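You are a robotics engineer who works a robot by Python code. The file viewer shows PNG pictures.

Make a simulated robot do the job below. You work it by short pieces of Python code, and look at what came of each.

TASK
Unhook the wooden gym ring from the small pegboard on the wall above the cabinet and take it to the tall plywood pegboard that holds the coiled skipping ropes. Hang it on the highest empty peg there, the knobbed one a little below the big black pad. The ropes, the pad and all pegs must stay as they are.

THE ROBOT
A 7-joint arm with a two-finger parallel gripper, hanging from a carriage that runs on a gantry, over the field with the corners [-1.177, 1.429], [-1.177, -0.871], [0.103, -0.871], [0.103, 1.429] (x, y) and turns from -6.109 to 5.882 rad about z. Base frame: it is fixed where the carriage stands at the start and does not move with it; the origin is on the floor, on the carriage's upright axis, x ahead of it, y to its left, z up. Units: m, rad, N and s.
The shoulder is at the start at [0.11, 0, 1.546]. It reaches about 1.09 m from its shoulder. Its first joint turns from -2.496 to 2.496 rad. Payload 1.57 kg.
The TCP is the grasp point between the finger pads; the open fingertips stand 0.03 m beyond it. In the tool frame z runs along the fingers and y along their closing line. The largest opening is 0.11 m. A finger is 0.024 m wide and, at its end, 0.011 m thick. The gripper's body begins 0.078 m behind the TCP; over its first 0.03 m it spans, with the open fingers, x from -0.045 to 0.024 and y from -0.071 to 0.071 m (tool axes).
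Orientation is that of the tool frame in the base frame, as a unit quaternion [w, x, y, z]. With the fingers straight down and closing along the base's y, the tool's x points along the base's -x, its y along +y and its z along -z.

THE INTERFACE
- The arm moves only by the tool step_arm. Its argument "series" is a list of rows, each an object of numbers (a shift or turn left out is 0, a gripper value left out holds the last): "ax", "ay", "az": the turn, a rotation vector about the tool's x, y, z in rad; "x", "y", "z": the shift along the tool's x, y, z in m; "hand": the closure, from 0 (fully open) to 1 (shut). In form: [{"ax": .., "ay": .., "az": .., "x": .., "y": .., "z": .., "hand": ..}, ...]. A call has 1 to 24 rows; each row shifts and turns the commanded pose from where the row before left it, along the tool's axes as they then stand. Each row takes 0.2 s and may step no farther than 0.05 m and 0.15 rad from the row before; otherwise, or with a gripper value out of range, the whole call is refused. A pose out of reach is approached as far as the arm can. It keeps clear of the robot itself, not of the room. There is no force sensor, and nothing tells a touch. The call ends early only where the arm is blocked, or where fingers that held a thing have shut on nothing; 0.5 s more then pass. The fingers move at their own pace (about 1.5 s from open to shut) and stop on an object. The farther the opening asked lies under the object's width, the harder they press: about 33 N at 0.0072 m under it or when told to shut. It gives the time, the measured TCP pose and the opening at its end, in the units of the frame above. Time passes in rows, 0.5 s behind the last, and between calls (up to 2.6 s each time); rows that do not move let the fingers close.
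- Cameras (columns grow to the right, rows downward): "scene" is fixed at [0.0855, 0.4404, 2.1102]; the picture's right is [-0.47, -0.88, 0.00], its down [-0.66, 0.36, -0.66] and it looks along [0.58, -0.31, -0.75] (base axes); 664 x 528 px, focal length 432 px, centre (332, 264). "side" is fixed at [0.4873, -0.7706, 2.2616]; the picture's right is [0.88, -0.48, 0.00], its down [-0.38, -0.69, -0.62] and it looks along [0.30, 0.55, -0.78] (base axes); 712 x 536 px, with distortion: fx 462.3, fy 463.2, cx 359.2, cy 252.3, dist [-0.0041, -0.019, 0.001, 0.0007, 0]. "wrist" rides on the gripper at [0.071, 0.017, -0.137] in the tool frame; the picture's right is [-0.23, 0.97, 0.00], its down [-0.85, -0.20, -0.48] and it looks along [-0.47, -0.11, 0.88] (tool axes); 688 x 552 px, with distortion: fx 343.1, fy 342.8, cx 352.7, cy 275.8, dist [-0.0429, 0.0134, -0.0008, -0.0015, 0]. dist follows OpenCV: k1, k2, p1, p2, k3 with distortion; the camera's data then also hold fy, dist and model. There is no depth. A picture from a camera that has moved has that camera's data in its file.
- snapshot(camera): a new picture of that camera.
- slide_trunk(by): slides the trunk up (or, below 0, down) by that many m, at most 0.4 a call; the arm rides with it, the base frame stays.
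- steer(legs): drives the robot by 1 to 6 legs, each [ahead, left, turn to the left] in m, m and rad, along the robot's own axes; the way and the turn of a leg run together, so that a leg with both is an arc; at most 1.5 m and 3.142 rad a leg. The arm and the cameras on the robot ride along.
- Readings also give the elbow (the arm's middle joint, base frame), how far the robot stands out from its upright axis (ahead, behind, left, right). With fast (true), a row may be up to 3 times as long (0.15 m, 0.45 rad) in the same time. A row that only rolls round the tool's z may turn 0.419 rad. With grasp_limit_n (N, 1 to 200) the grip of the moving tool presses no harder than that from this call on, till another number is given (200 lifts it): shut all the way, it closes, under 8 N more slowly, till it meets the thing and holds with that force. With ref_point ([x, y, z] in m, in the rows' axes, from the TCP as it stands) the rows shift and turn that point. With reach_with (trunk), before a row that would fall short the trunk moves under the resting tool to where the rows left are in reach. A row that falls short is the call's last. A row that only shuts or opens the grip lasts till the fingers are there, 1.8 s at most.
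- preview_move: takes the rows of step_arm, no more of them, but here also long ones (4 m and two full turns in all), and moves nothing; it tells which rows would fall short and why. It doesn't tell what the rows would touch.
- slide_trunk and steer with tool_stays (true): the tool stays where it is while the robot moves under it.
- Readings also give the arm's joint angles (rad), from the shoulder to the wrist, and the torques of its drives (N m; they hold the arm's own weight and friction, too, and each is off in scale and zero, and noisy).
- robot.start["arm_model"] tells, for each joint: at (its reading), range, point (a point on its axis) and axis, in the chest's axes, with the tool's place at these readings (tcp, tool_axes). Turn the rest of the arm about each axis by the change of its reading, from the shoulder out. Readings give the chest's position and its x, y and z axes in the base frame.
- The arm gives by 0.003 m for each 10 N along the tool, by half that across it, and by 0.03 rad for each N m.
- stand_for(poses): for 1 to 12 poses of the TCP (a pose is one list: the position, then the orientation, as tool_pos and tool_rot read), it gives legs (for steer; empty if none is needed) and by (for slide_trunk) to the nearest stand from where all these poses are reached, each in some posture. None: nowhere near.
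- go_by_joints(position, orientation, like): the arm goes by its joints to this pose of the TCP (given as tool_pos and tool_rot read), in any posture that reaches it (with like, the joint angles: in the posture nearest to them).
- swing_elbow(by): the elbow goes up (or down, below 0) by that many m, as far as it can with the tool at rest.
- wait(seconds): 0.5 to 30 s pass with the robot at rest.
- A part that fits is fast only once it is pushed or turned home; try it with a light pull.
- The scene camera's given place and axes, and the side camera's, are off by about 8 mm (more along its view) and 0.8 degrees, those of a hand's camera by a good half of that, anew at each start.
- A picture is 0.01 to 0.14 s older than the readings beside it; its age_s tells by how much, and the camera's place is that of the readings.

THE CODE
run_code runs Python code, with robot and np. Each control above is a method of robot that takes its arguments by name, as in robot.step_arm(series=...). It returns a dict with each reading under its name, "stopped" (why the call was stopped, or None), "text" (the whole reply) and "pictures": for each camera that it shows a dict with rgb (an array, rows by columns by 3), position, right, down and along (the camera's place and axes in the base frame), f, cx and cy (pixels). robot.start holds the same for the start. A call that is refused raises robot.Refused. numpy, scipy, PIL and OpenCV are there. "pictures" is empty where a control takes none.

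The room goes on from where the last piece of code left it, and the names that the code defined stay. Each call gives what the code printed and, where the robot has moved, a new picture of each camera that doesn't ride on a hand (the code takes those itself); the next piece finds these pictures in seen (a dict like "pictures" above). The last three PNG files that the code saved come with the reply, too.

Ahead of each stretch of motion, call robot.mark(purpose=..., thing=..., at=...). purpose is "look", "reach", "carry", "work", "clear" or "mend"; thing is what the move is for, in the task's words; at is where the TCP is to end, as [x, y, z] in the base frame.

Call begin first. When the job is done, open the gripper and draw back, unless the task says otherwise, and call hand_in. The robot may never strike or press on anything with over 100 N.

Request:
begin()

```text
The code runs in /workdir/runs/start0.
clock: 0.0
tool_pos: [0.4915, 0.4359, 1.0007]
tool_rot: [0.0, 0.001, 1.0, 0.001]
gripper_width: 0.1101
joint angles: [-0.04, 0.653, -0.628, -0.171, 0.428, -0.351, 1.054]
joint torques: [0.81, 12.04, 4.25, 3.58, 0.07, -0.03, 0.04]
elbow: [0.406, 0.2871, 1.4046]
trunk travel left (down, up): [-0.399, 0.196]
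robot x, y, heading: [0.0034, 0.0001, 0.002]
stands out: [0.553, 0.14, 0.507, 0.1]
chest position: [-0.0007, -0.0004, 1.4608]
chest axes: [[1.0, 0.0, 0.0], [0.0, 1.0, 0.0], [0.0, 0.0, 1.0]]
at 0 s; pictures: scene, side
```

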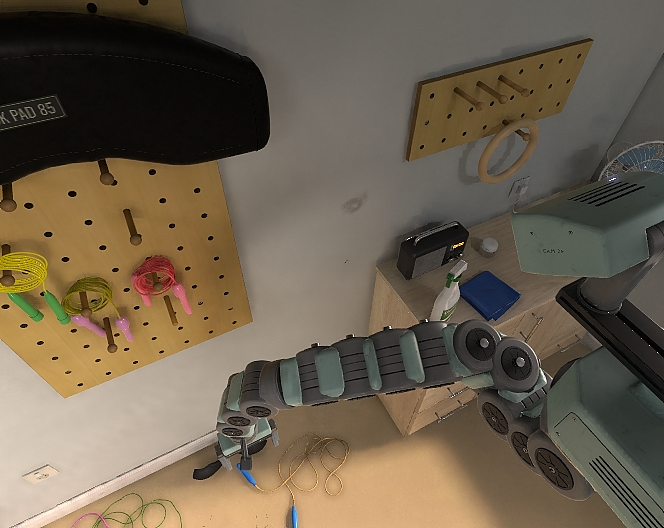

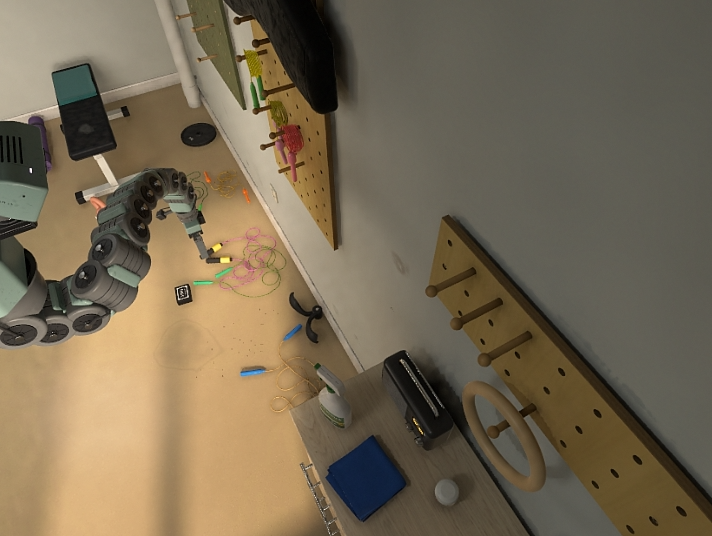

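```python
import numpy as np, cv2
from PIL import Image
s=robot.start
for k,v in s.items():
    if k!='pictures': print(k, v)
for k,p in s['pictures'].items():
    print(k,{a:(b if a!='rgb' else b.shape) for a,b in p.items()})
w=robot.snapshot(camera='wrist')
print({a:(b if a!='rgb' else b.shape) for a,b in w['pictures']['wrist'].items()})
def save(name,img,box=None,sc=2):
    im=Image.fromarray(img)
    if box: im=im.crop(box)
    im=im.resize((int(im.width*sc),int(im.height*sc)),Image.LANCZOS)
    im.save(name)
save('a.png',s['pictures']['scene']['rgb'])
save('b.png',s['pictures']['side']['rgb'])
save('c.png',w['pictures']['wrist']['rgb'],sc=1.5)
```

```text
stopped None
text clock: 0.0
tool_pos: [0.4915, 0.4359, 1.0007]
tool_rot: [0.0, 0.001, 1.0, 0.001]
gripper_width: 0.1101
joint angles: [-0.04, 0.653, -0.628, -0.171, 0.428, -0.351, 1.054]
joint torques: [0.81, 12.04, 4.25, 3.58, 0.07, -0.03, 0.04]
elbow: [0.406, 0.2871, 1.4046]
trunk travel left (down, up): [-0.399, 0.196]
robot x, y, heading: [0.0034, 0.0001, 0.002]
stands out: [0.553, 0.14, 0.507, 0.1]
chest position: [-0.0007, -0.0004, 1.4608]
chest axes: [[1.0, 0.0, 0.0], [0.0, 1.0, 0.0], [0.0, 0.0, 1.0]]
clock 0.0
tool_pos [0.4915, 0.4359, 1.0007]
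tool_rot [0.0, 0.001, 1.0, 0.001]
gripper_width 0.1101
joint angles [-0.04, 0.653, -0.628, -0.171, 0.428, -0.351, 1.054]
joint torques [0.81, 12.04, 4.25, 3.58, 0.07, -0.03, 0.04]
elbow [0.406, 0.2871, 1.4046]
trunk travel left (down, up) [-0.399, 0.196]
robot x, y, heading [0.0034, 0.0001, 0.002]
stands out [0.553, 0.14, 0.507, 0.1]
chest position [-0.0007, -0.0004, 1.4608]
chest axes [[1.0, 0.0, 0.0], [0.0, 1.0, 0.0], [0.0, 0.0, 1.0]]
arm_model {'at': [-0.03927, 0.65293, -0.62919, -0.17052, 0.42708, -0.35168, 1.054], 'range': [[-2.46091, 2.46091], [-0.41888, 0.64577], [-0.62832, 0.62832], [-0.29671, 0.64577], [-2.86234, 2.86234], [-0.68068, 0.68068], [-3.00197, 3.00197]], 'point': [[0.11, 0.0, 0.085], [0.2124, 0.004, -0.0688], [0.3198, 0.0466, -0.0242], [0.4055, 0.2857, -0.0553], [0.4335, 0.335, -0.0874], [0.4908, 0.4358, -0.2274], [0.4908, 0.4359, -0.2874]], 'axis': [[0.0, 0.0, -1.0], [0.1178, -2.9977, 0.0], [0.7565, 0.0297, -1.8512], [3.5687, -1.0902, 1.4409], [0.4301, 0.7562, -0.4931], [2.6076, -1.4833, -0.0002], [0.0001, 0.0003, -1.0]], 'slides': [False, False, False, False, False, False, False], 'tcp': [0.4908, 0.4359, -0.4604], 'tool_axes': [[-1.0, 0.0004, -0.0001], [0.0004, 1.0, 0.0003], [0.0001, 0.0003, -1.0]]}
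scene {'position': array([0.0855, 0.4404, 2.1102]), 'right': array([-0.4729, -0.8811,  0.    ]), 'down': array([-0.6628,  0.3557, -0.659 ]), 'along': array([ 0.5807, -0.3116, -0.7522]), 'f': 432.4, 'cx': 332.0, 'cy': 264.0, 'age_s': 0.034, 'rgb': (528, 664, 3)}
wrist {'position': array([0.4193, 0.4518, 1.1385]), 'right': array([0.2295, 0.9733, 0.0015]), 'down': array([ 0.854 , -0.2021,  0.4793]), 'along': array([ 0.4668, -0.1088, -0.8776]), 'f': 343.1, 'cx': 352.7, 'cy': 275.8, 'fy': 342.8, 'dist': array([-0.0429,  0.0134, -0.0008, -0.0015,  0.    ]), 'model': 'radial', 'age_s': 0.025, 'rgb': (552, 688, 3)}
side {'position': array([ 0.4873, -0.7706,  2.2616]), 'right': array([ 0.8765, -0.4814,  0.    ]), 'down': array([-0.3768, -0.686 , -0.6224]), 'along': array([ 0.2996,  0.5455, -0.7827]), 'f': 462.3, 'cx': 359.2, 'cy': 252.3, 'fy': 463.2, 'dist': array([-0.0041, -0.019 ,  0.001 ,  0.0007,  0.    ]), 'model': 'radial', 'age_s': 0.017, 'rgb': (536, 712, 3)}
{'position': array([0.4193, 0.4518, 1.1385]), 'right': array([0.2295, 0.9733, 0.0015]), 'down': array([ 0.854 , -0.2021,  0.4793]), 'along': array([ 0.4668, -0.1088, -0.8776]), 'f': 343.1, 'cx': 352.7, 'cy': 275.8, 'fy': 342.8, 'dist': array([-0.0429,  0.0134, -0.0008, -0.0015,  0.    ]), 'model': 'radial', 'age_s': 0.025, 'rgb': (552, 688, 3)}
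at 0 s; pictures: a.png, b.png, c.png
```

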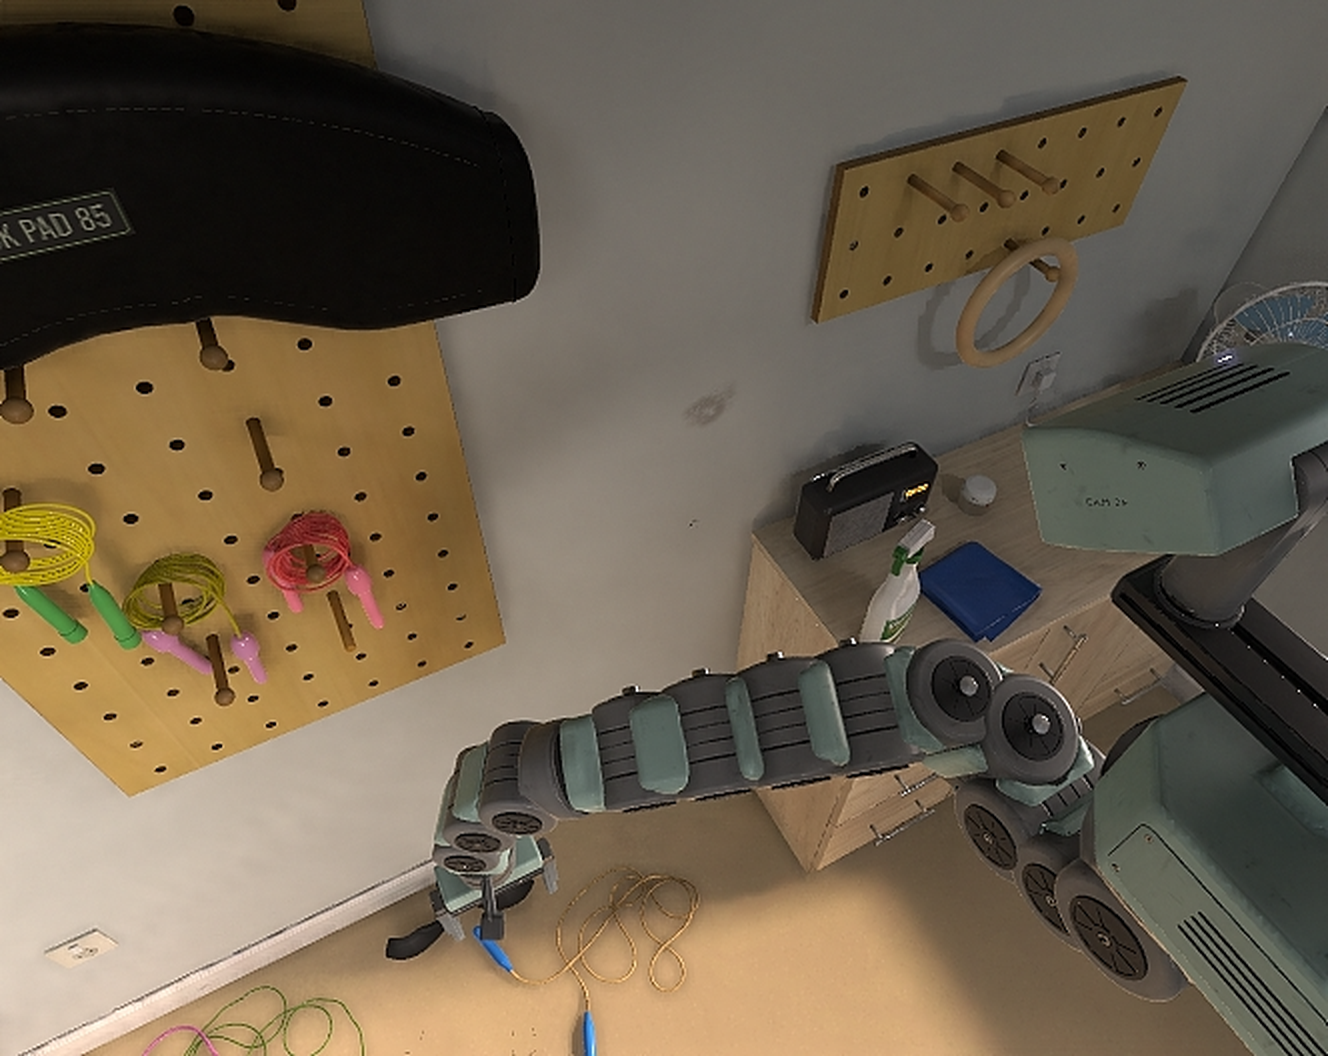

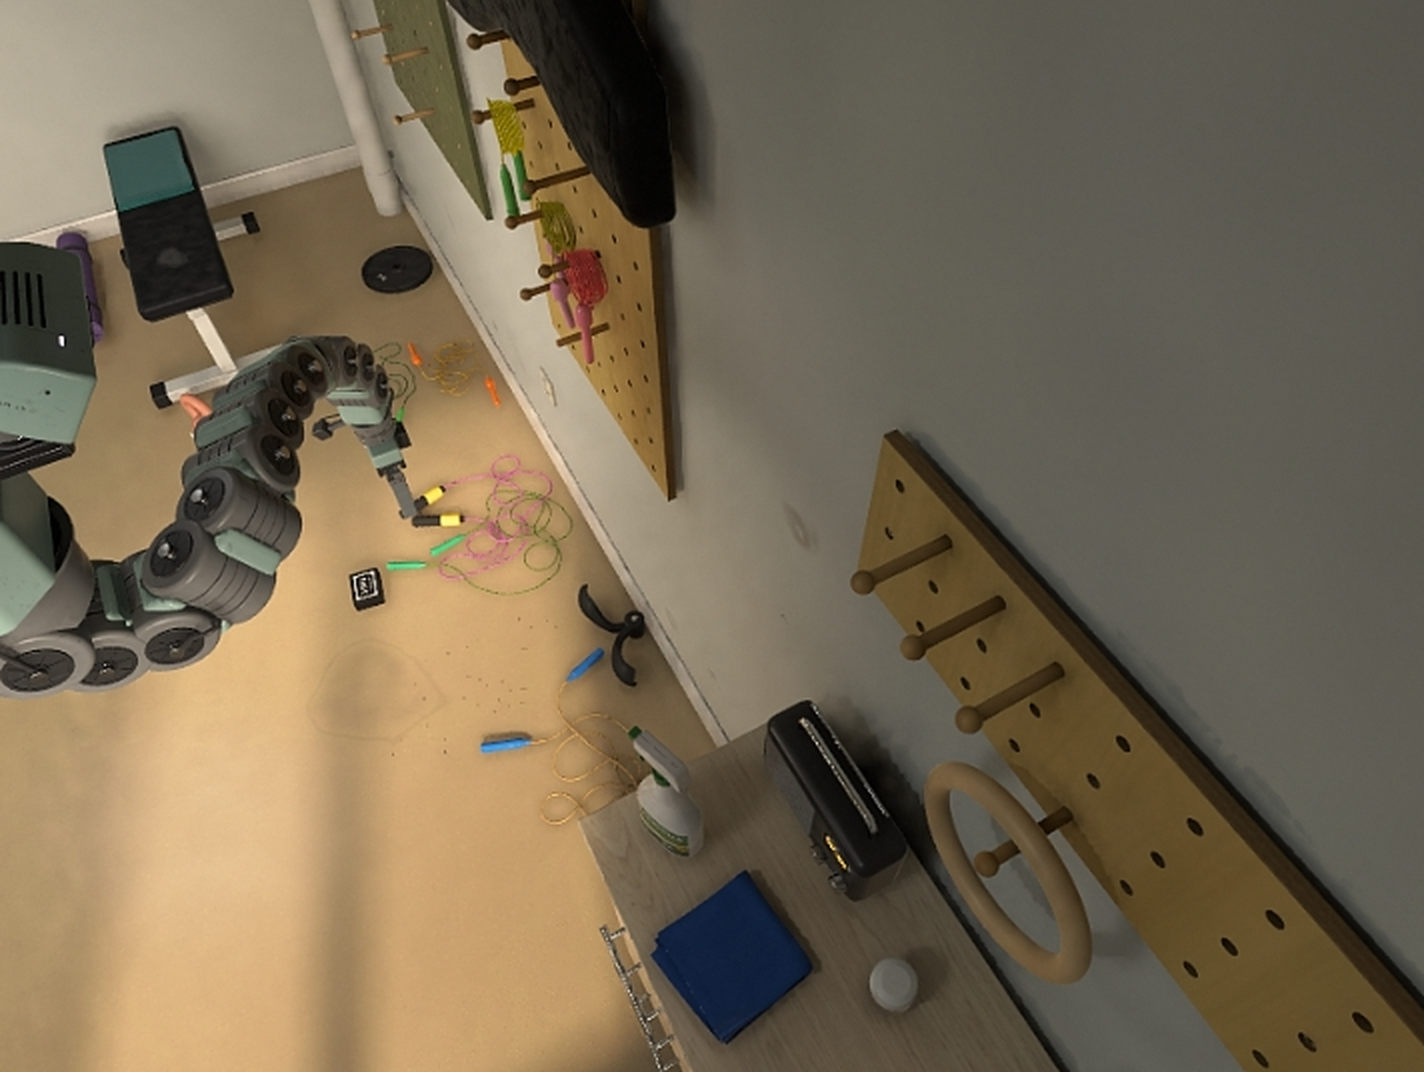

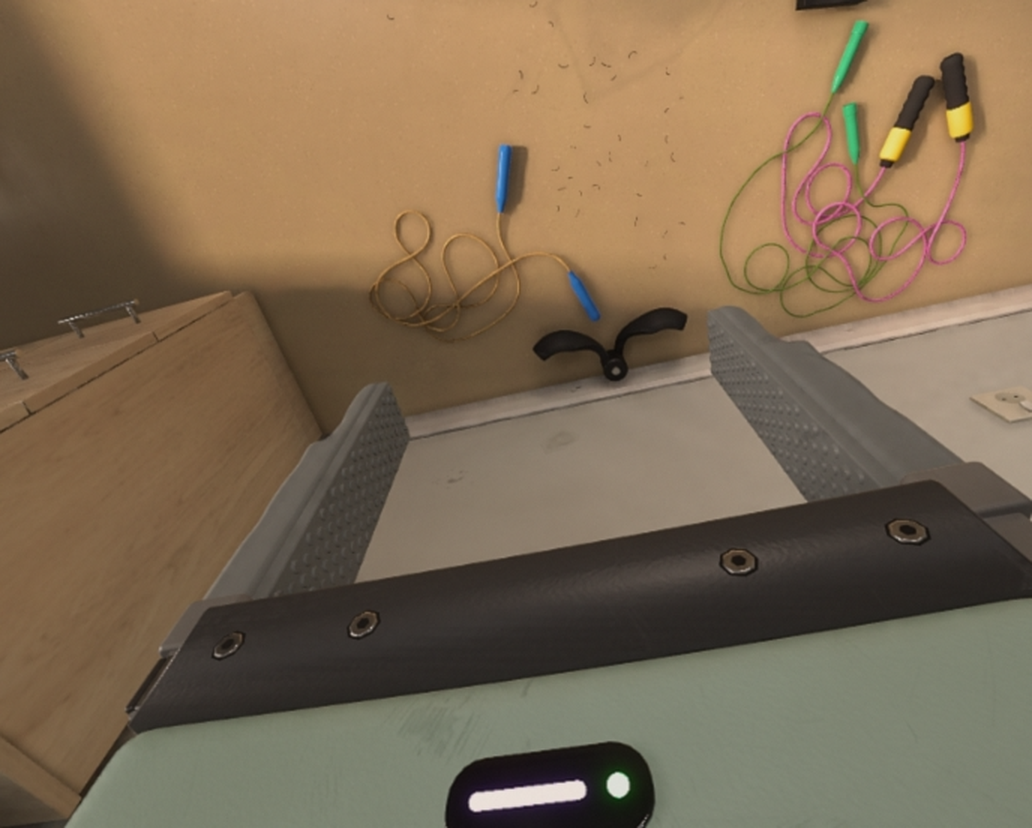

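```python
P0=s['pictures']
sc_=P0['scene']; sd_=P0['side']; wr0=P0['wrist']
from PIL import ImageDraw
def zoom(name,img,box,sc=6,grid=10,gamma=0.8,pts=None):
    a=(255*(img/255.)**gamma).astype(np.uint8)
    im=Image.fromarray(a).crop(box)
    im=im.resize((int(im.width*sc),int(im.height*sc)),Image.BICUBIC)
    d=ImageDraw.Draw(im)
    if grid:
        for x in range((box[0]//grid+1)*grid,box[2],grid):
            X=(x-box[0]+.5)*sc
            d.line([(X,0),(X,8)],fill=(255,255,0)); d.text((X-8,10),str(x),fill=(255,255,0))
        for y in range((box[1]//grid+1)*grid,box[3],grid):
            Y=(y-box[1]+.5)*sc
            d.line([(0,Y),(8,Y)],fill=(255,255,0)); d.text((10,Y-5),str(y),fill=(255,255,0))
        for x in range((box[0]//grid+1)*grid,box[2],grid):
            for y in range((box[1]//grid+1)*grid,box[3],grid):
                X=(x-box[0]+.5)*sc;Y=(y-box[1]+.5)*sc
                d.ellipse([X-1,Y-1,X+1,Y+1],fill=(0,255,255))
    if pts is not None:
        for p in pts:
            X=(p[0]-box[0]+.5)*sc;Y=(p[1]-box[1]+.5)*sc
            d.ellipse([X-1.5,Y-1.5,X+1.5,Y+1.5],fill=(255,0,0))
    im.save(name)
zoom('a.png',sc_['rgb'],(395,30,605,200),6)
zoom('b.png',sd_['rgb'],(410,205,620,505),4)
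```

```text
at 0 s; pictures: a.png, b.png
```

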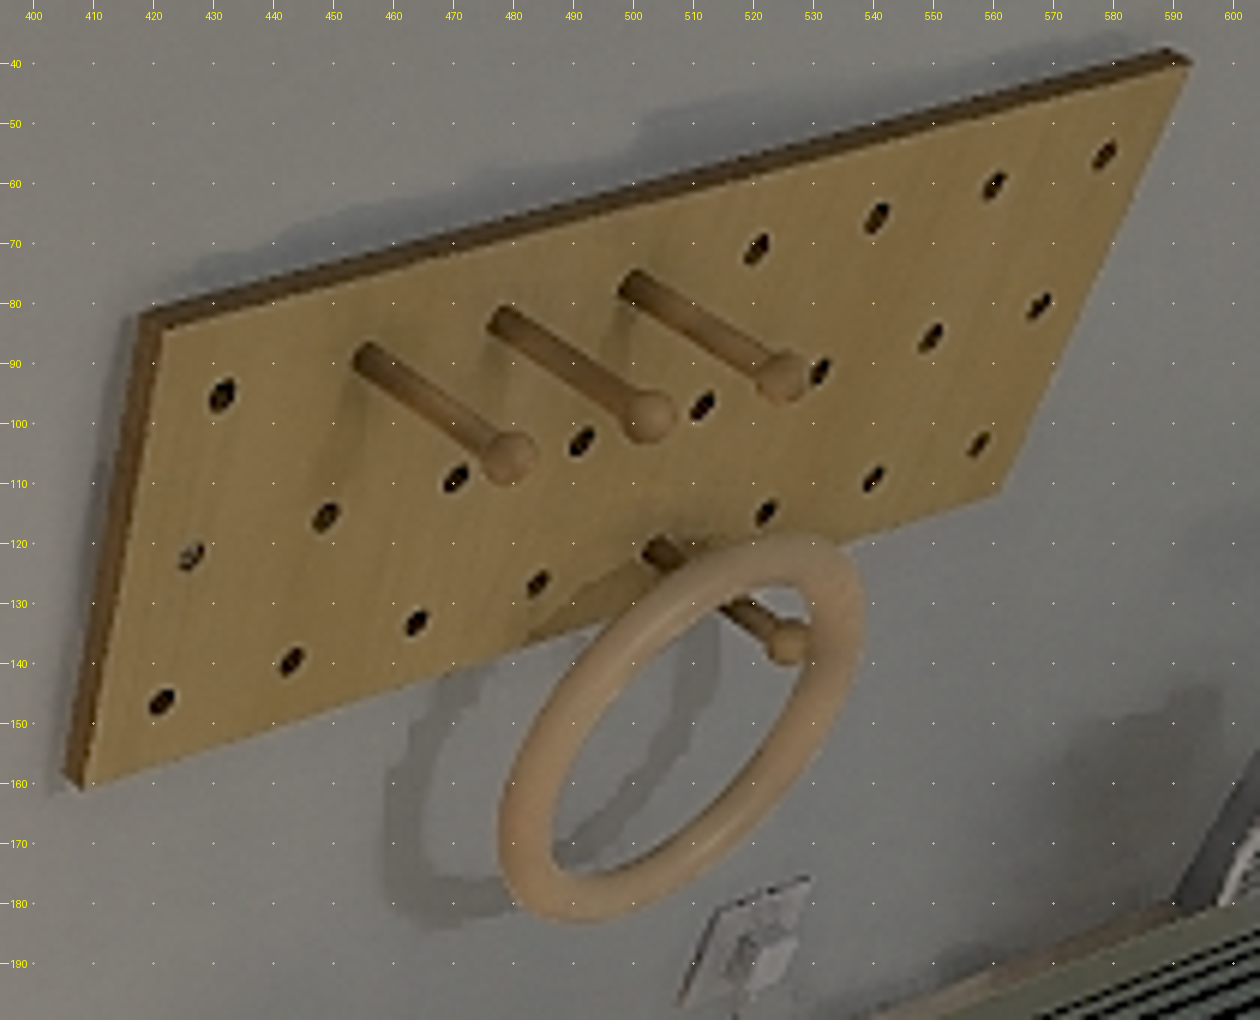

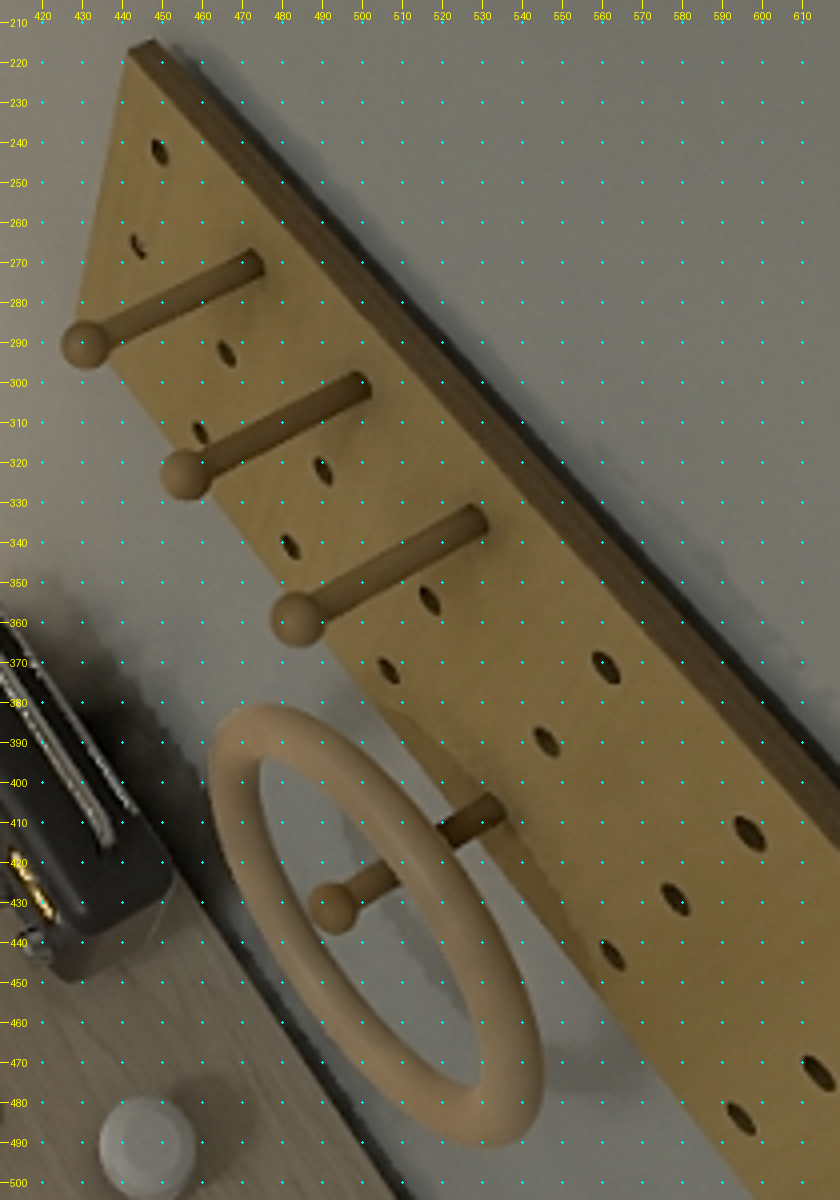

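```python
zoom('a.png',sc_['rgb'],(0,140,270,410),5)
zoom('b.png',sd_['rgb'],(215,0,355,260),5,gamma=0.65)
zoom('c.png',sd_['rgb'],(560,380,712,536),5,gamma=0.65)
```

```text
at 0 s; pictures: a.png, b.png, c.png
```

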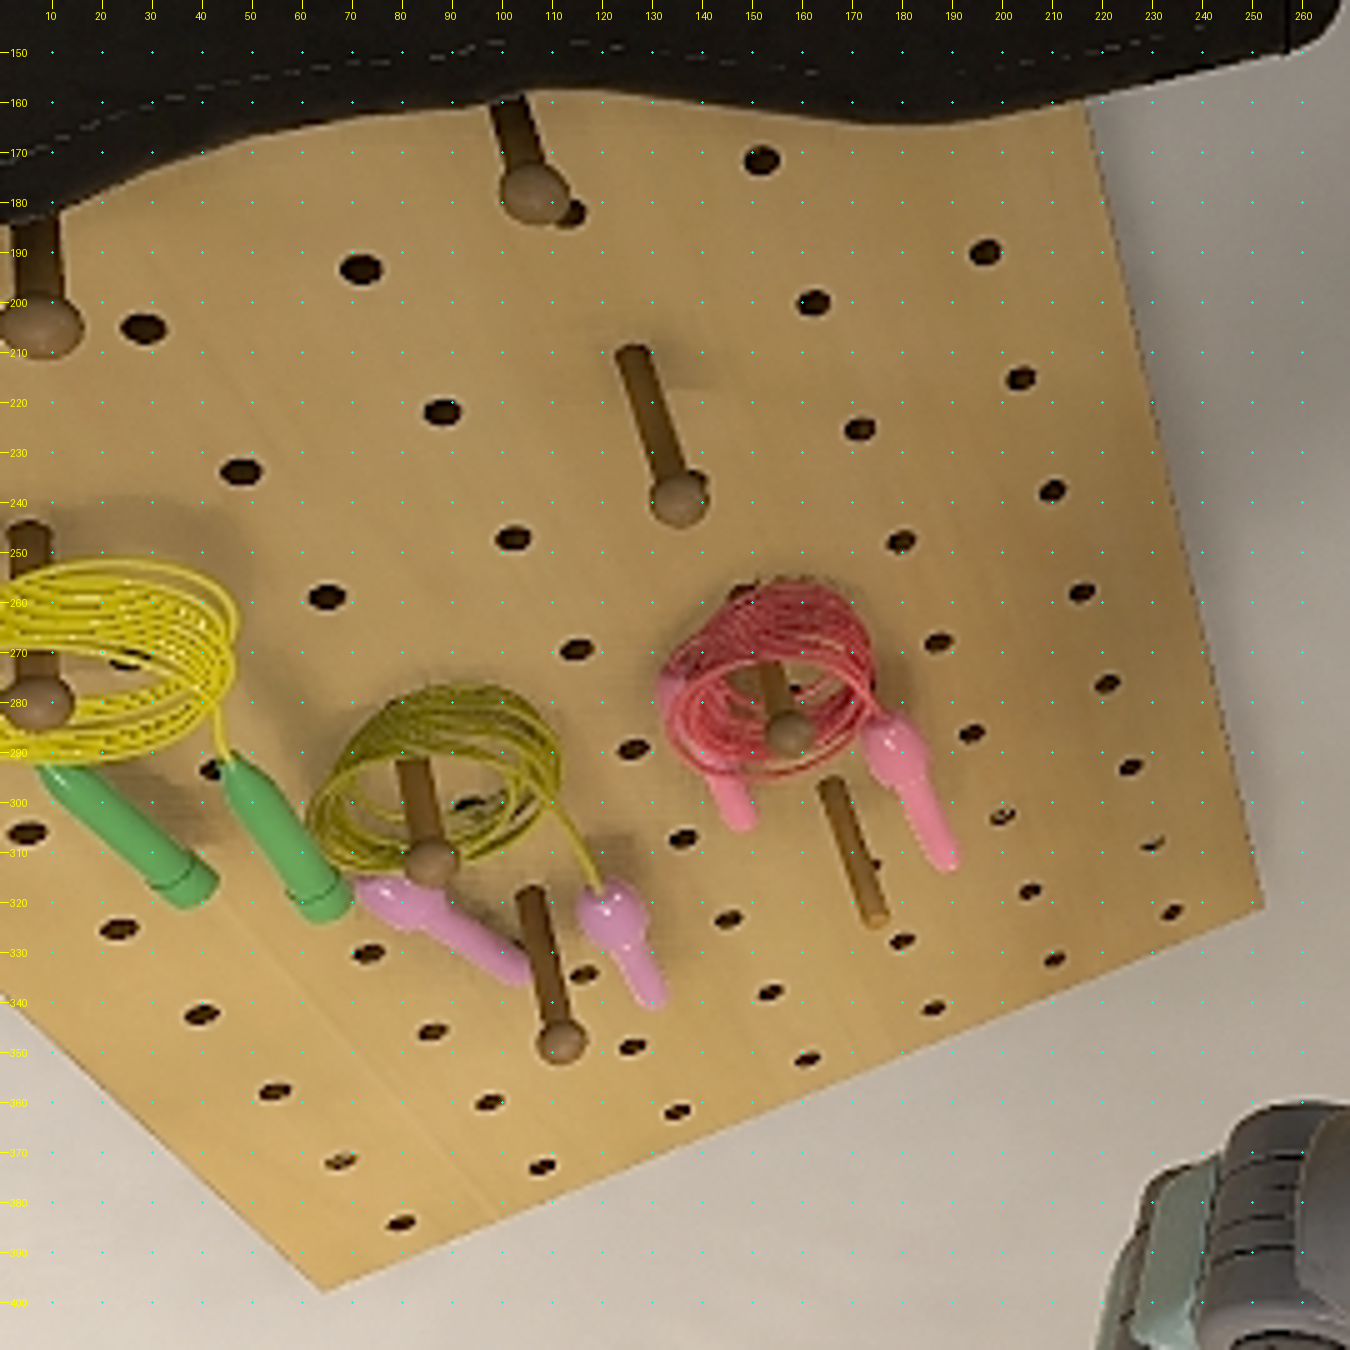

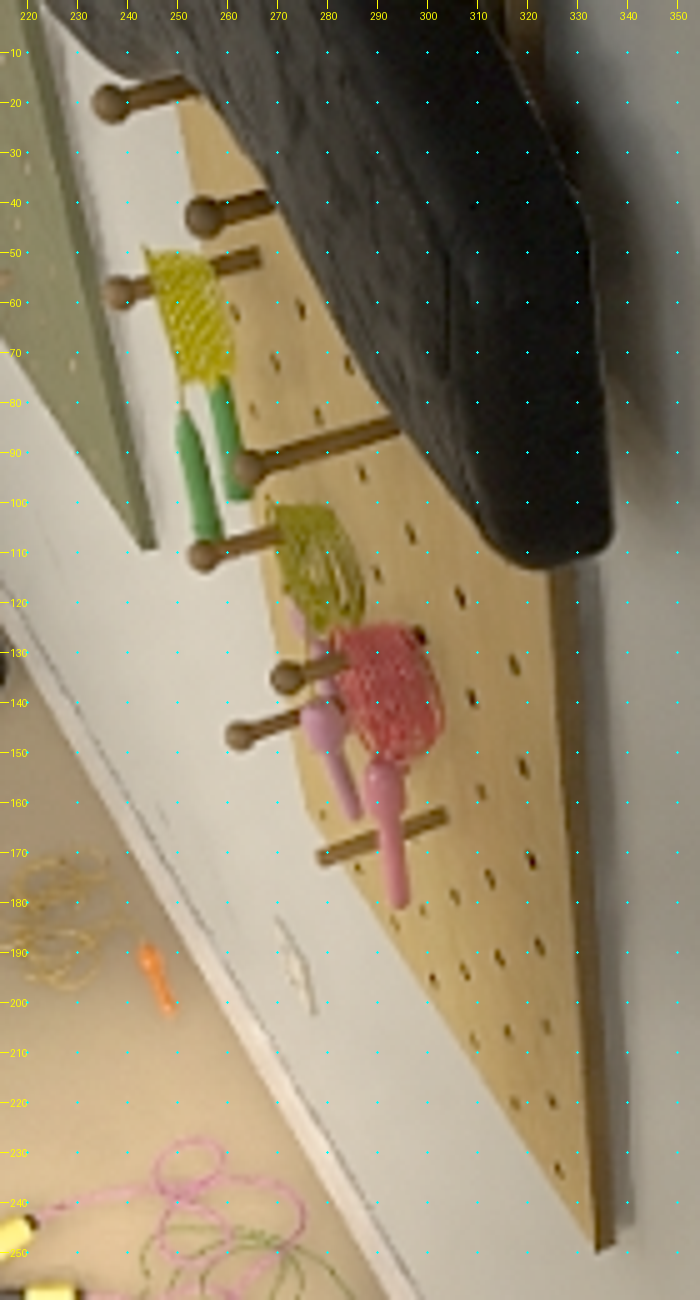

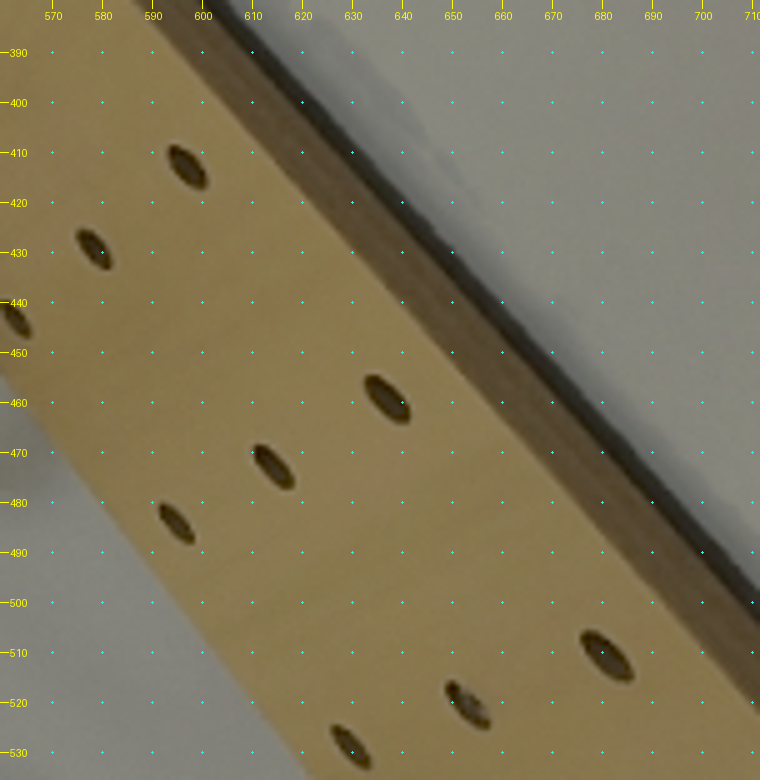

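```python
from scipy.spatial.transform import Rotation as Rot
from scipy.optimize import least_squares
def camK(c):
    K=np.array([[c['f'],0,c['cx']],[0,c.get('fy',c['f']),c['cy']],[0,0,1.]])
    D=np.array(c.get('dist',np.zeros(5)),float)
    return K,D
def camR(c):
    M=np.array([c['right'],c['down'],c['along']],float).T
    u,_,vt=np.linalg.svd(M); return u@vt
def ray(c,px):
    K,D=camK(c)
    n=cv2.undistortPointsIter(np.array([[px]],float),K,D,None,None,(3,50,1e-9))[0,0]
    d=camR(c)@np.array([n[0],n[1],1]); return np.array(c['position'],float),d/np.linalg.norm(d)
def proj(c,P):
    K,D=camK(c); P=np.atleast_2d(np.array(P,float))
    q=(P-np.array(c['position']))@camR(c)
    x=q[:,0]/q[:,2];y=q[:,1]/q[:,2];r2=x*x+y*y
    k=1+D[0]*r2+D[1]*r2**2+D[4]*r2**3
    xd=x*k+2*D[2]*x*y+D[3]*(r2+2*x*x); yd=y*k+D[2]*(r2+2*y*y)+2*D[3]*x*y
    return np.c_[K[0,0]*xd+K[0,2],K[1,1]*yd+K[1,2]]
def tri(obs):
    A=np.zeros((3,3));b=np.zeros(3);rs=[]
    for c,px in obs:
        o,d=ray(c,px);M=np.eye(3)-np.outer(d,d);A+=M;b+=M@o;rs.append((o,M))
    p=np.linalg.solve(A,b)
    return p,[float(np.linalg.norm(M@(p-o))) for o,M in rs]
M={'k1':((479.3,105.7),(430.8,290.6)),'k2':((502.5,99),(455.9,323)),'k3':((524.7,92.4),(483.9,359.2)),'kring':((525.7,136.3),(493,431.7)),
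'h00':((431.4,95.4),(449.4,242.5)),'h01':((426.4,122.2),(444,266)),'h11':((448.7,115.5),(466,292.8)),'h12':((443.1,139.6),(459.5,312.6)),
'h21':((470.4,109.2),(490.2,322.1)),'h22':((463.9,133.1),(482.1,341.2)),'h31':((491.3,103),(516.9,354.4)),'h32':((484,126.7),(506.5,372)),
'h40':((520.5,70.9),(561,371.3)),'h41':((511.6,97),(546,390)),'h50':((540.5,65.7),(597,412.9)),'h51':((531,91.3),(578.3,429.3)),'h52':((522.1,114.8),(562.7,443.2)),
'h60':((560.2,60.3),(637,459.3)),'h61':((549.6,85.7),(614.3,472.9)),'h62':((540,109.2),(594.7,484.1)),'h70':((578.5,55.2),(680.9,510.7)),'h71':((567.6,80.4),(653,520.5)),'h72':((557.6,103.4),(629.7,529)),
'cTL':((421.7,84.5),(441.3,217.4)),
'ktarget':((135.3,239.2),(263.8,93.4)),'kpadR':((106.4,178),(255.4,43)),'kpadL':((7.8,204.6),(236.3,20.2)),'kyel':((7.3,279.8),(238.2,58.3)),'kolive':((85.9,311.7),(255.2,110.6)),'kred':((157.3,286),(271.8,135)),'klow':((112,347.7),(262.4,146.6)),'plain':((174.7,323),(278.5,171)),'cBR':((252.3,321.2),(333.8,249.8)),
'hBR':((233.9,322),(326,233.4)),'hBR1':((230,308.4),(325,220)),'hBR3':((220.9,276.3),(322.3,189)),'hBR4':((215.8,258),(320.8,171.8)),'hBR5':((210,237.6),(319.2,153)),'hBR6':((203.5,215.3),(317.4,132.5)),
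}
for k,(a,b) in M.items():
    p,r=tri([(sc_,a),(sd_,b)]);print(k,p.round(4),np.round(r,4))
```

```text
k1 [ 0.8422 -0.4064  1.5274] [0.0009 0.0009]
k2 [ 0.8419 -0.4865  1.5267] [0.0016 0.0016]
k3 [ 0.8418 -0.5671  1.5261] [0.002 0.002]
kring [ 0.8439 -0.6478  1.3626] [0.0011 0.0011]
h00 [ 0.9433 -0.3264  1.5285] [0.0001 0.0001]
h01 [ 0.9439 -0.3265  1.4477] [0.0002 0.0002]
h11 [ 0.9437 -0.4063  1.4472] [0. 0.]
h12 [ 0.9441 -0.4059  1.3666] [0.0002 0.0002]
h21 [ 0.9433 -0.4866  1.4467] [0.0007 0.0007]
h22 [ 0.9441 -0.4867  1.3656] [0.0003 0.0003]
h31 [ 0.943  -0.5671  1.4463] [0.0012 0.0012]
h32 [ 0.9436 -0.5669  1.3656] [0.0009 0.0009]
h40 [ 0.9411 -0.6477  1.5279] [0.0019 0.0019]
h41 [ 0.942  -0.6476  1.4463] [0.0017 0.0017]
h50 [ 0.9411 -0.7281  1.5266] [0.0026 0.0026]
h51 [ 0.9416 -0.728   1.4459] [0.0023 0.0023]
h52 [ 0.9431 -0.7282  1.3644] [0.0021 0.0021]
h60 [ 0.9401 -0.8088  1.5269] [0.0034 0.0034]
h61 [ 0.9419 -0.8091  1.4452] [0.0027 0.0027]
h62 [ 0.943  -0.8088  1.3633] [0.0024 0.0024]
h70 [ 0.9404 -0.8892  1.526 ] [0.0035 0.0035]
h71 [ 0.9413 -0.8892  1.4448] [0.0032 0.0032]
h72 [ 0.9422 -0.8896  1.3637] [0.0026 0.0026]
cTL [ 0.9441 -0.2875  1.5674] [0.0004 0.0004]
ktarget [0.8489 0.5016 1.4472] [0.0071 0.0071]
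kpadR [0.8493 0.5006 1.6087] [0.0061 0.0061]
kpadL [0.8488 0.6627 1.6095] [0.0075 0.0075]
kyel [0.8506 0.7445 1.4479] [0.0086 0.0086]
kolive [0.853  0.6659 1.2849] [0.0074 0.0074]
kred [0.8514 0.5035 1.2857] [0.0066 0.0066]
klow [0.8538 0.6674 1.1225] [0.0081 0.0081]
plain [0.8534 0.5052 1.1229] [0.0071 0.0071]
cBR [0.9559 0.284  0.8401] [0.0065 0.0065]
hBR [0.9541 0.3446 0.8797] [0.0072 0.0072]
hBR1 [0.9542 0.3439 0.9583] [0.007 0.007]
hBR3 [0.9528 0.3424 1.1223] [0.0066 0.0066]
hBR4 [0.952  0.3415 1.2035] [0.0063 0.0063]
hBR5 [0.9514 0.3408 1.2852] [0.0061 0.0061]
hBR6 [0.9507 0.3406 1.3662] [0.0055 0.0055]
at 0 s; pictures: none, as the robot has not moved
```

```python
zoom('a.png',sc_['rgb'],(180,380,360,528),7)
zoom('b.png',sd_['rgb'],(140,180,340,430),5)
zoom('c.png',wr0['rgb'],(220,0,688,320),3,grid=20)
```

```text
at 0 s; pictures: a.png, b.png, c.png
```

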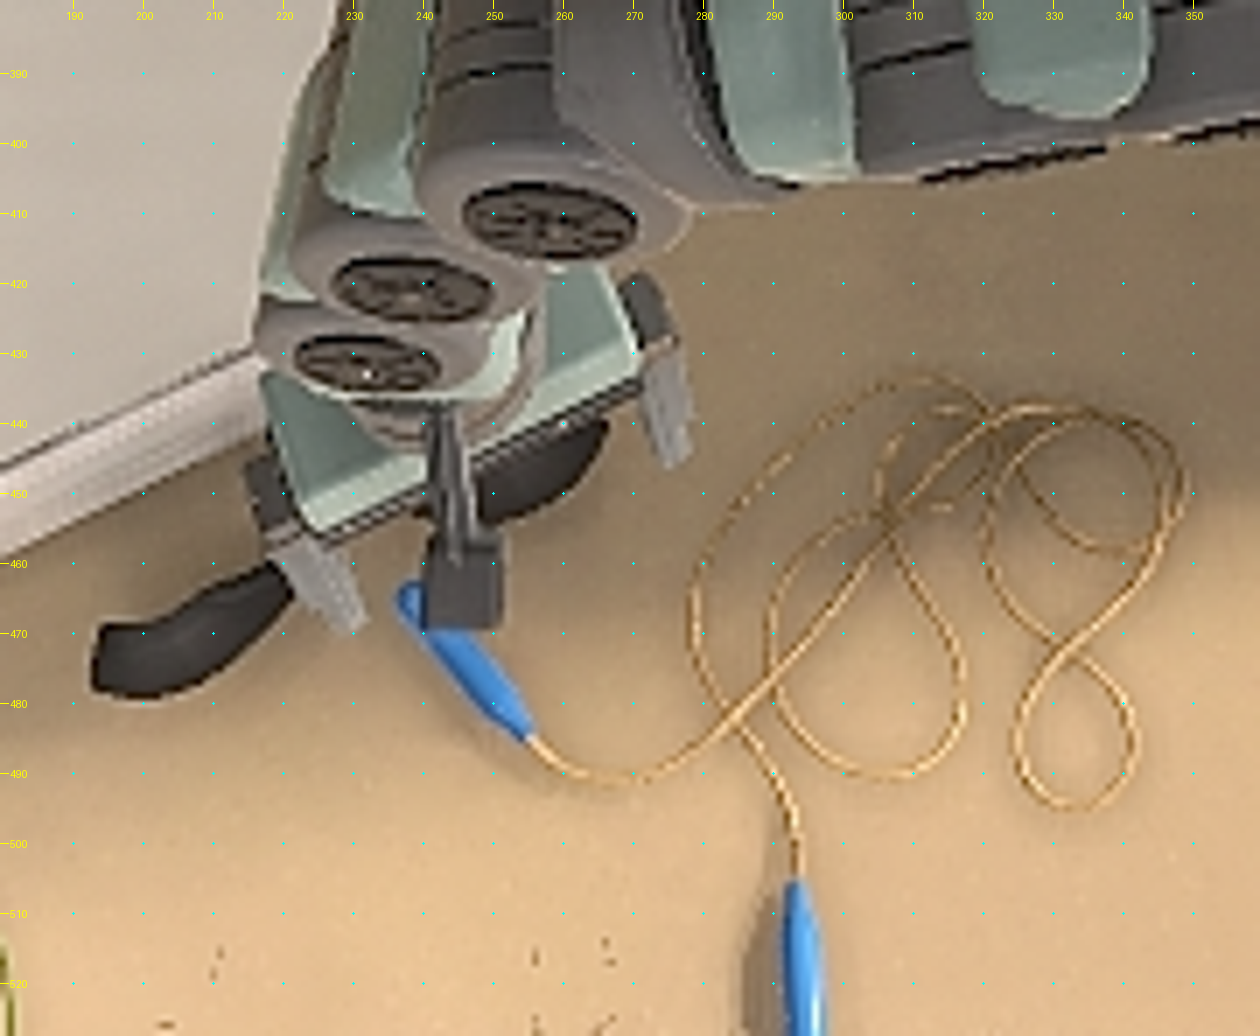

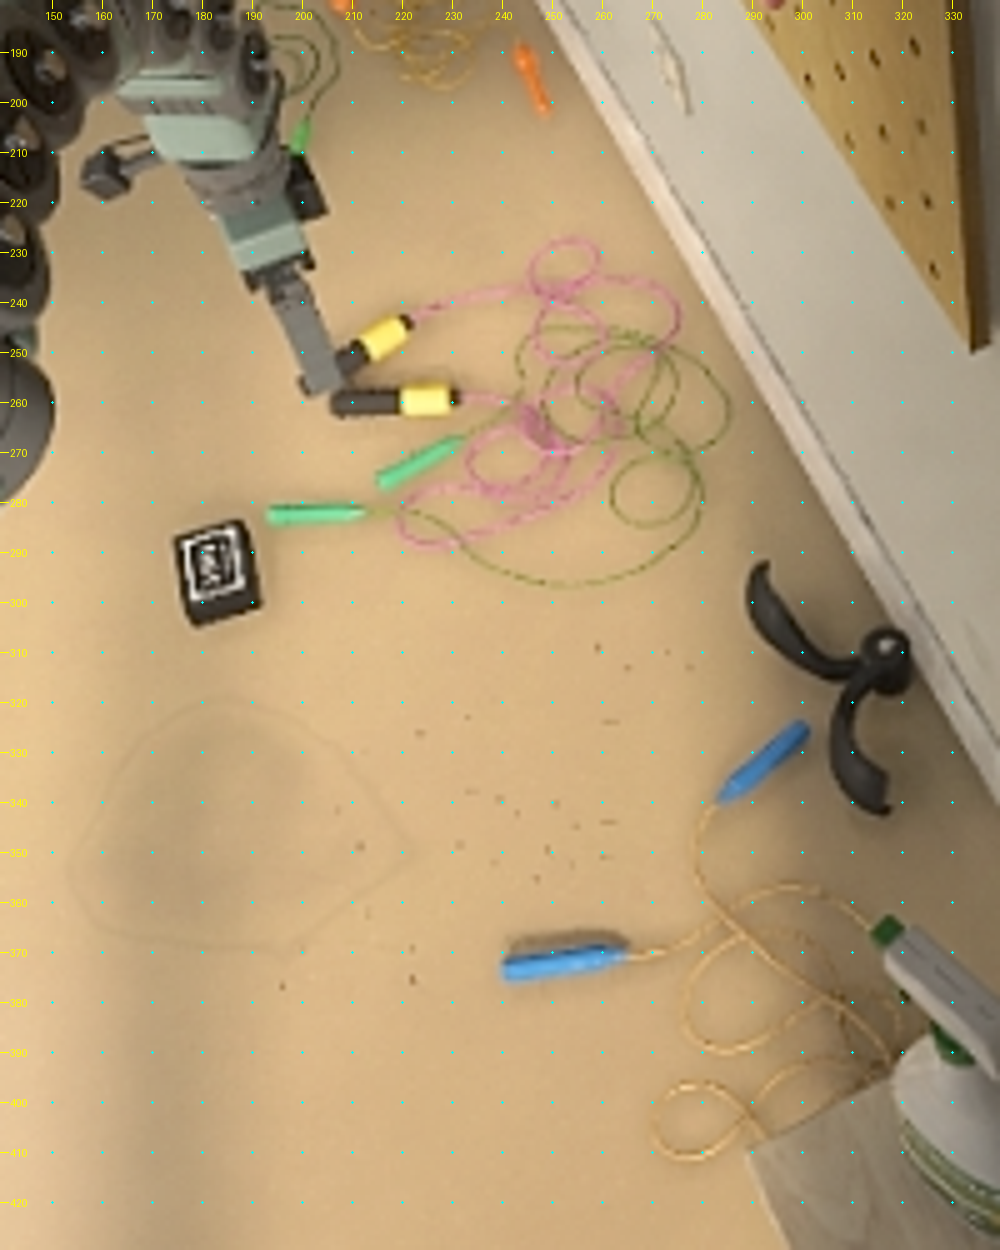

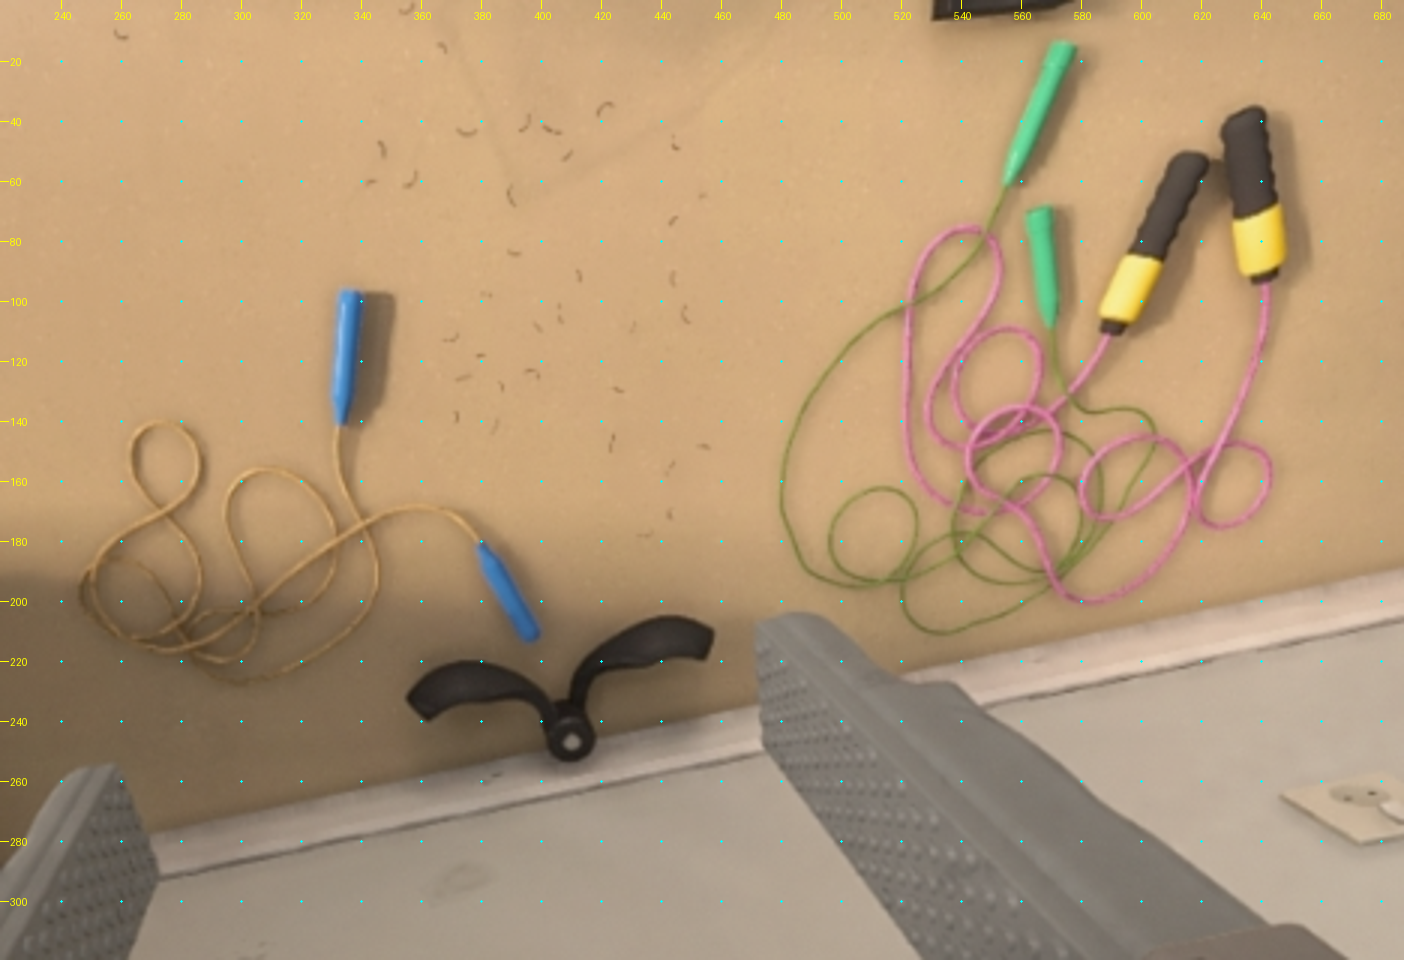

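```python
def blob(img,px,r=5):
    g=img.astype(float)[...,:2].mean(2)
    x,y=px
    for _ in range(3):
        x0,y0=int(round(x)),int(round(y))
        if x0-r<0 or y0-r<0 or x0+r+1>g.shape[1] or y0+r+1>g.shape[0]: return None
        w=g[y0-r:y0+r+1,x0-r:x0+r+1]
        bg=np.median(np.r_[w[0],w[-1],w[:,0],w[:,-1]])
        ww=np.clip(bg*0.85-w,0,None); ww=np.minimum(ww,bg*0.45)
        if ww.sum()<=0: return None
        yy,xx=np.mgrid[y0-r:y0+r+1,x0-r:x0+r+1]
        x=(ww*xx).sum()/ww.sum();y=(ww*yy).sum()/ww.sum()
    return np.array([x,y])
gobs=[] # cam, board, i (towards -y for small, +y for tall), j, px
for k,(a,b) in M.items():
    if k[0]=='h' and k[1].isdigit() and k not in('h01',):
        i,j=int(k[1]),int(k[2])
        for nm,c,p,r in(('scene',sc_,a,4),('side',sd_,b,7)):
            q=blob(c['rgb'],p,r)
            if q is None or np.linalg.norm(q-p)>0.6: q=np.array(p)
            gobs.append((nm,0,-i,-j,q))
# tall board in scene: col 0 = rightmost, row 0 = bottom
Z=lambda x,y:(x/5-.5,140+y/5-.5)
tall={(0,0):(1172,912),(0,2):(1131,767),(0,3):(1107,684),(0,4):(1082,592),(0,5):(1052,490),(0,6):(1020,379),(0,7):(985,252),
(1,0):(1055,960),(1,1):(1030,891),(1,3):(972,733),(1,4):(939,642),(1,5):(901,541),(1,6):(860,429),(1,7):(813,302),(1,8):(762,160),
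(2,0):(934,1008),(2,1):(902,941),(3,0):(807,1060),(3,1):(770,992),(3,2):(728,920),(3,3):(683,838),(3,4):(633,749),(3,5):(577,650),(3,6):(513,538),(3,7):(442,412),(3,8):(361,269),
(4,0):(678,1112),(4,1):(633,1047),(4,2):(584,974),(4,6):(327,597),(4,7):(241,472),(4,8):(143,328),
(5,0):(542,1167),(5,1):(489,1102),(5,2):(432,1032),(5,3):(369,953),(6,0):(401,1223),(6,2):(274,1092),(6,3):(202,1015),(6,4):(119,929),(6,5):(27,832)}
for (i,j),p in tall.items():
    o,d=ray(sc_,Z(*p)); t=(0.952-o[0])/d[0]; print(i,j,(o+t*d).round(3))
```

```text
0 0 [0.952 0.348 0.895]
0 2 [0.952 0.346 1.053]
0 3 [0.952 0.345 1.133]
0 4 [0.952 0.344 1.212]
0 5 [0.952 0.343 1.293]
0 6 [0.952 0.343 1.372]
0 7 [0.952 0.341 1.453]
1 0 [0.952 0.428 0.896]
1 1 [0.952 0.427 0.975]
1 3 [0.952 0.425 1.134]
1 4 [0.952 0.424 1.214]
1 5 [0.952 0.424 1.294]
1 6 [0.952 0.423 1.374]
1 7 [0.952 0.422 1.454]
1 8 [0.952 0.421 1.534]
2 0 [0.952 0.508 0.898]
2 1 [0.952 0.508 0.977]
3 0 [0.952 0.589 0.899]
3 1 [0.952 0.588 0.979]
3 2 [0.952 0.588 1.058]
3 3 [0.952 0.587 1.138]
3 4 [0.952 0.586 1.217]
3 5 [0.952 0.585 1.296]
3 6 [0.952 0.585 1.377]
3 7 [0.952 0.584 1.457]
3 8 [0.952 0.583 1.537]
4 0 [0.952 0.669 0.901]
4 1 [0.952 0.668 0.98 ]
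4 2 [0.952 0.668 1.06 ]
4 6 [0.952 0.665 1.378]
4 7 [0.952 0.665 1.458]
4 8 [0.952 0.664 1.538]
5 0 [0.952 0.749 0.903]
5 1 [0.952 0.749 0.983]
5 2 [0.952 0.748 1.061]
5 3 [0.952 0.747 1.141]
6 0 [0.952 0.829 0.905]
6 2 [0.952 0.828 1.062]
6 3 [0.952 0.827 1.141]
6 4 [0.952 0.827 1.221]
6 5 [0.952 0.826 1.301]
at 0 s; pictures: none, as the robot has not moved
```

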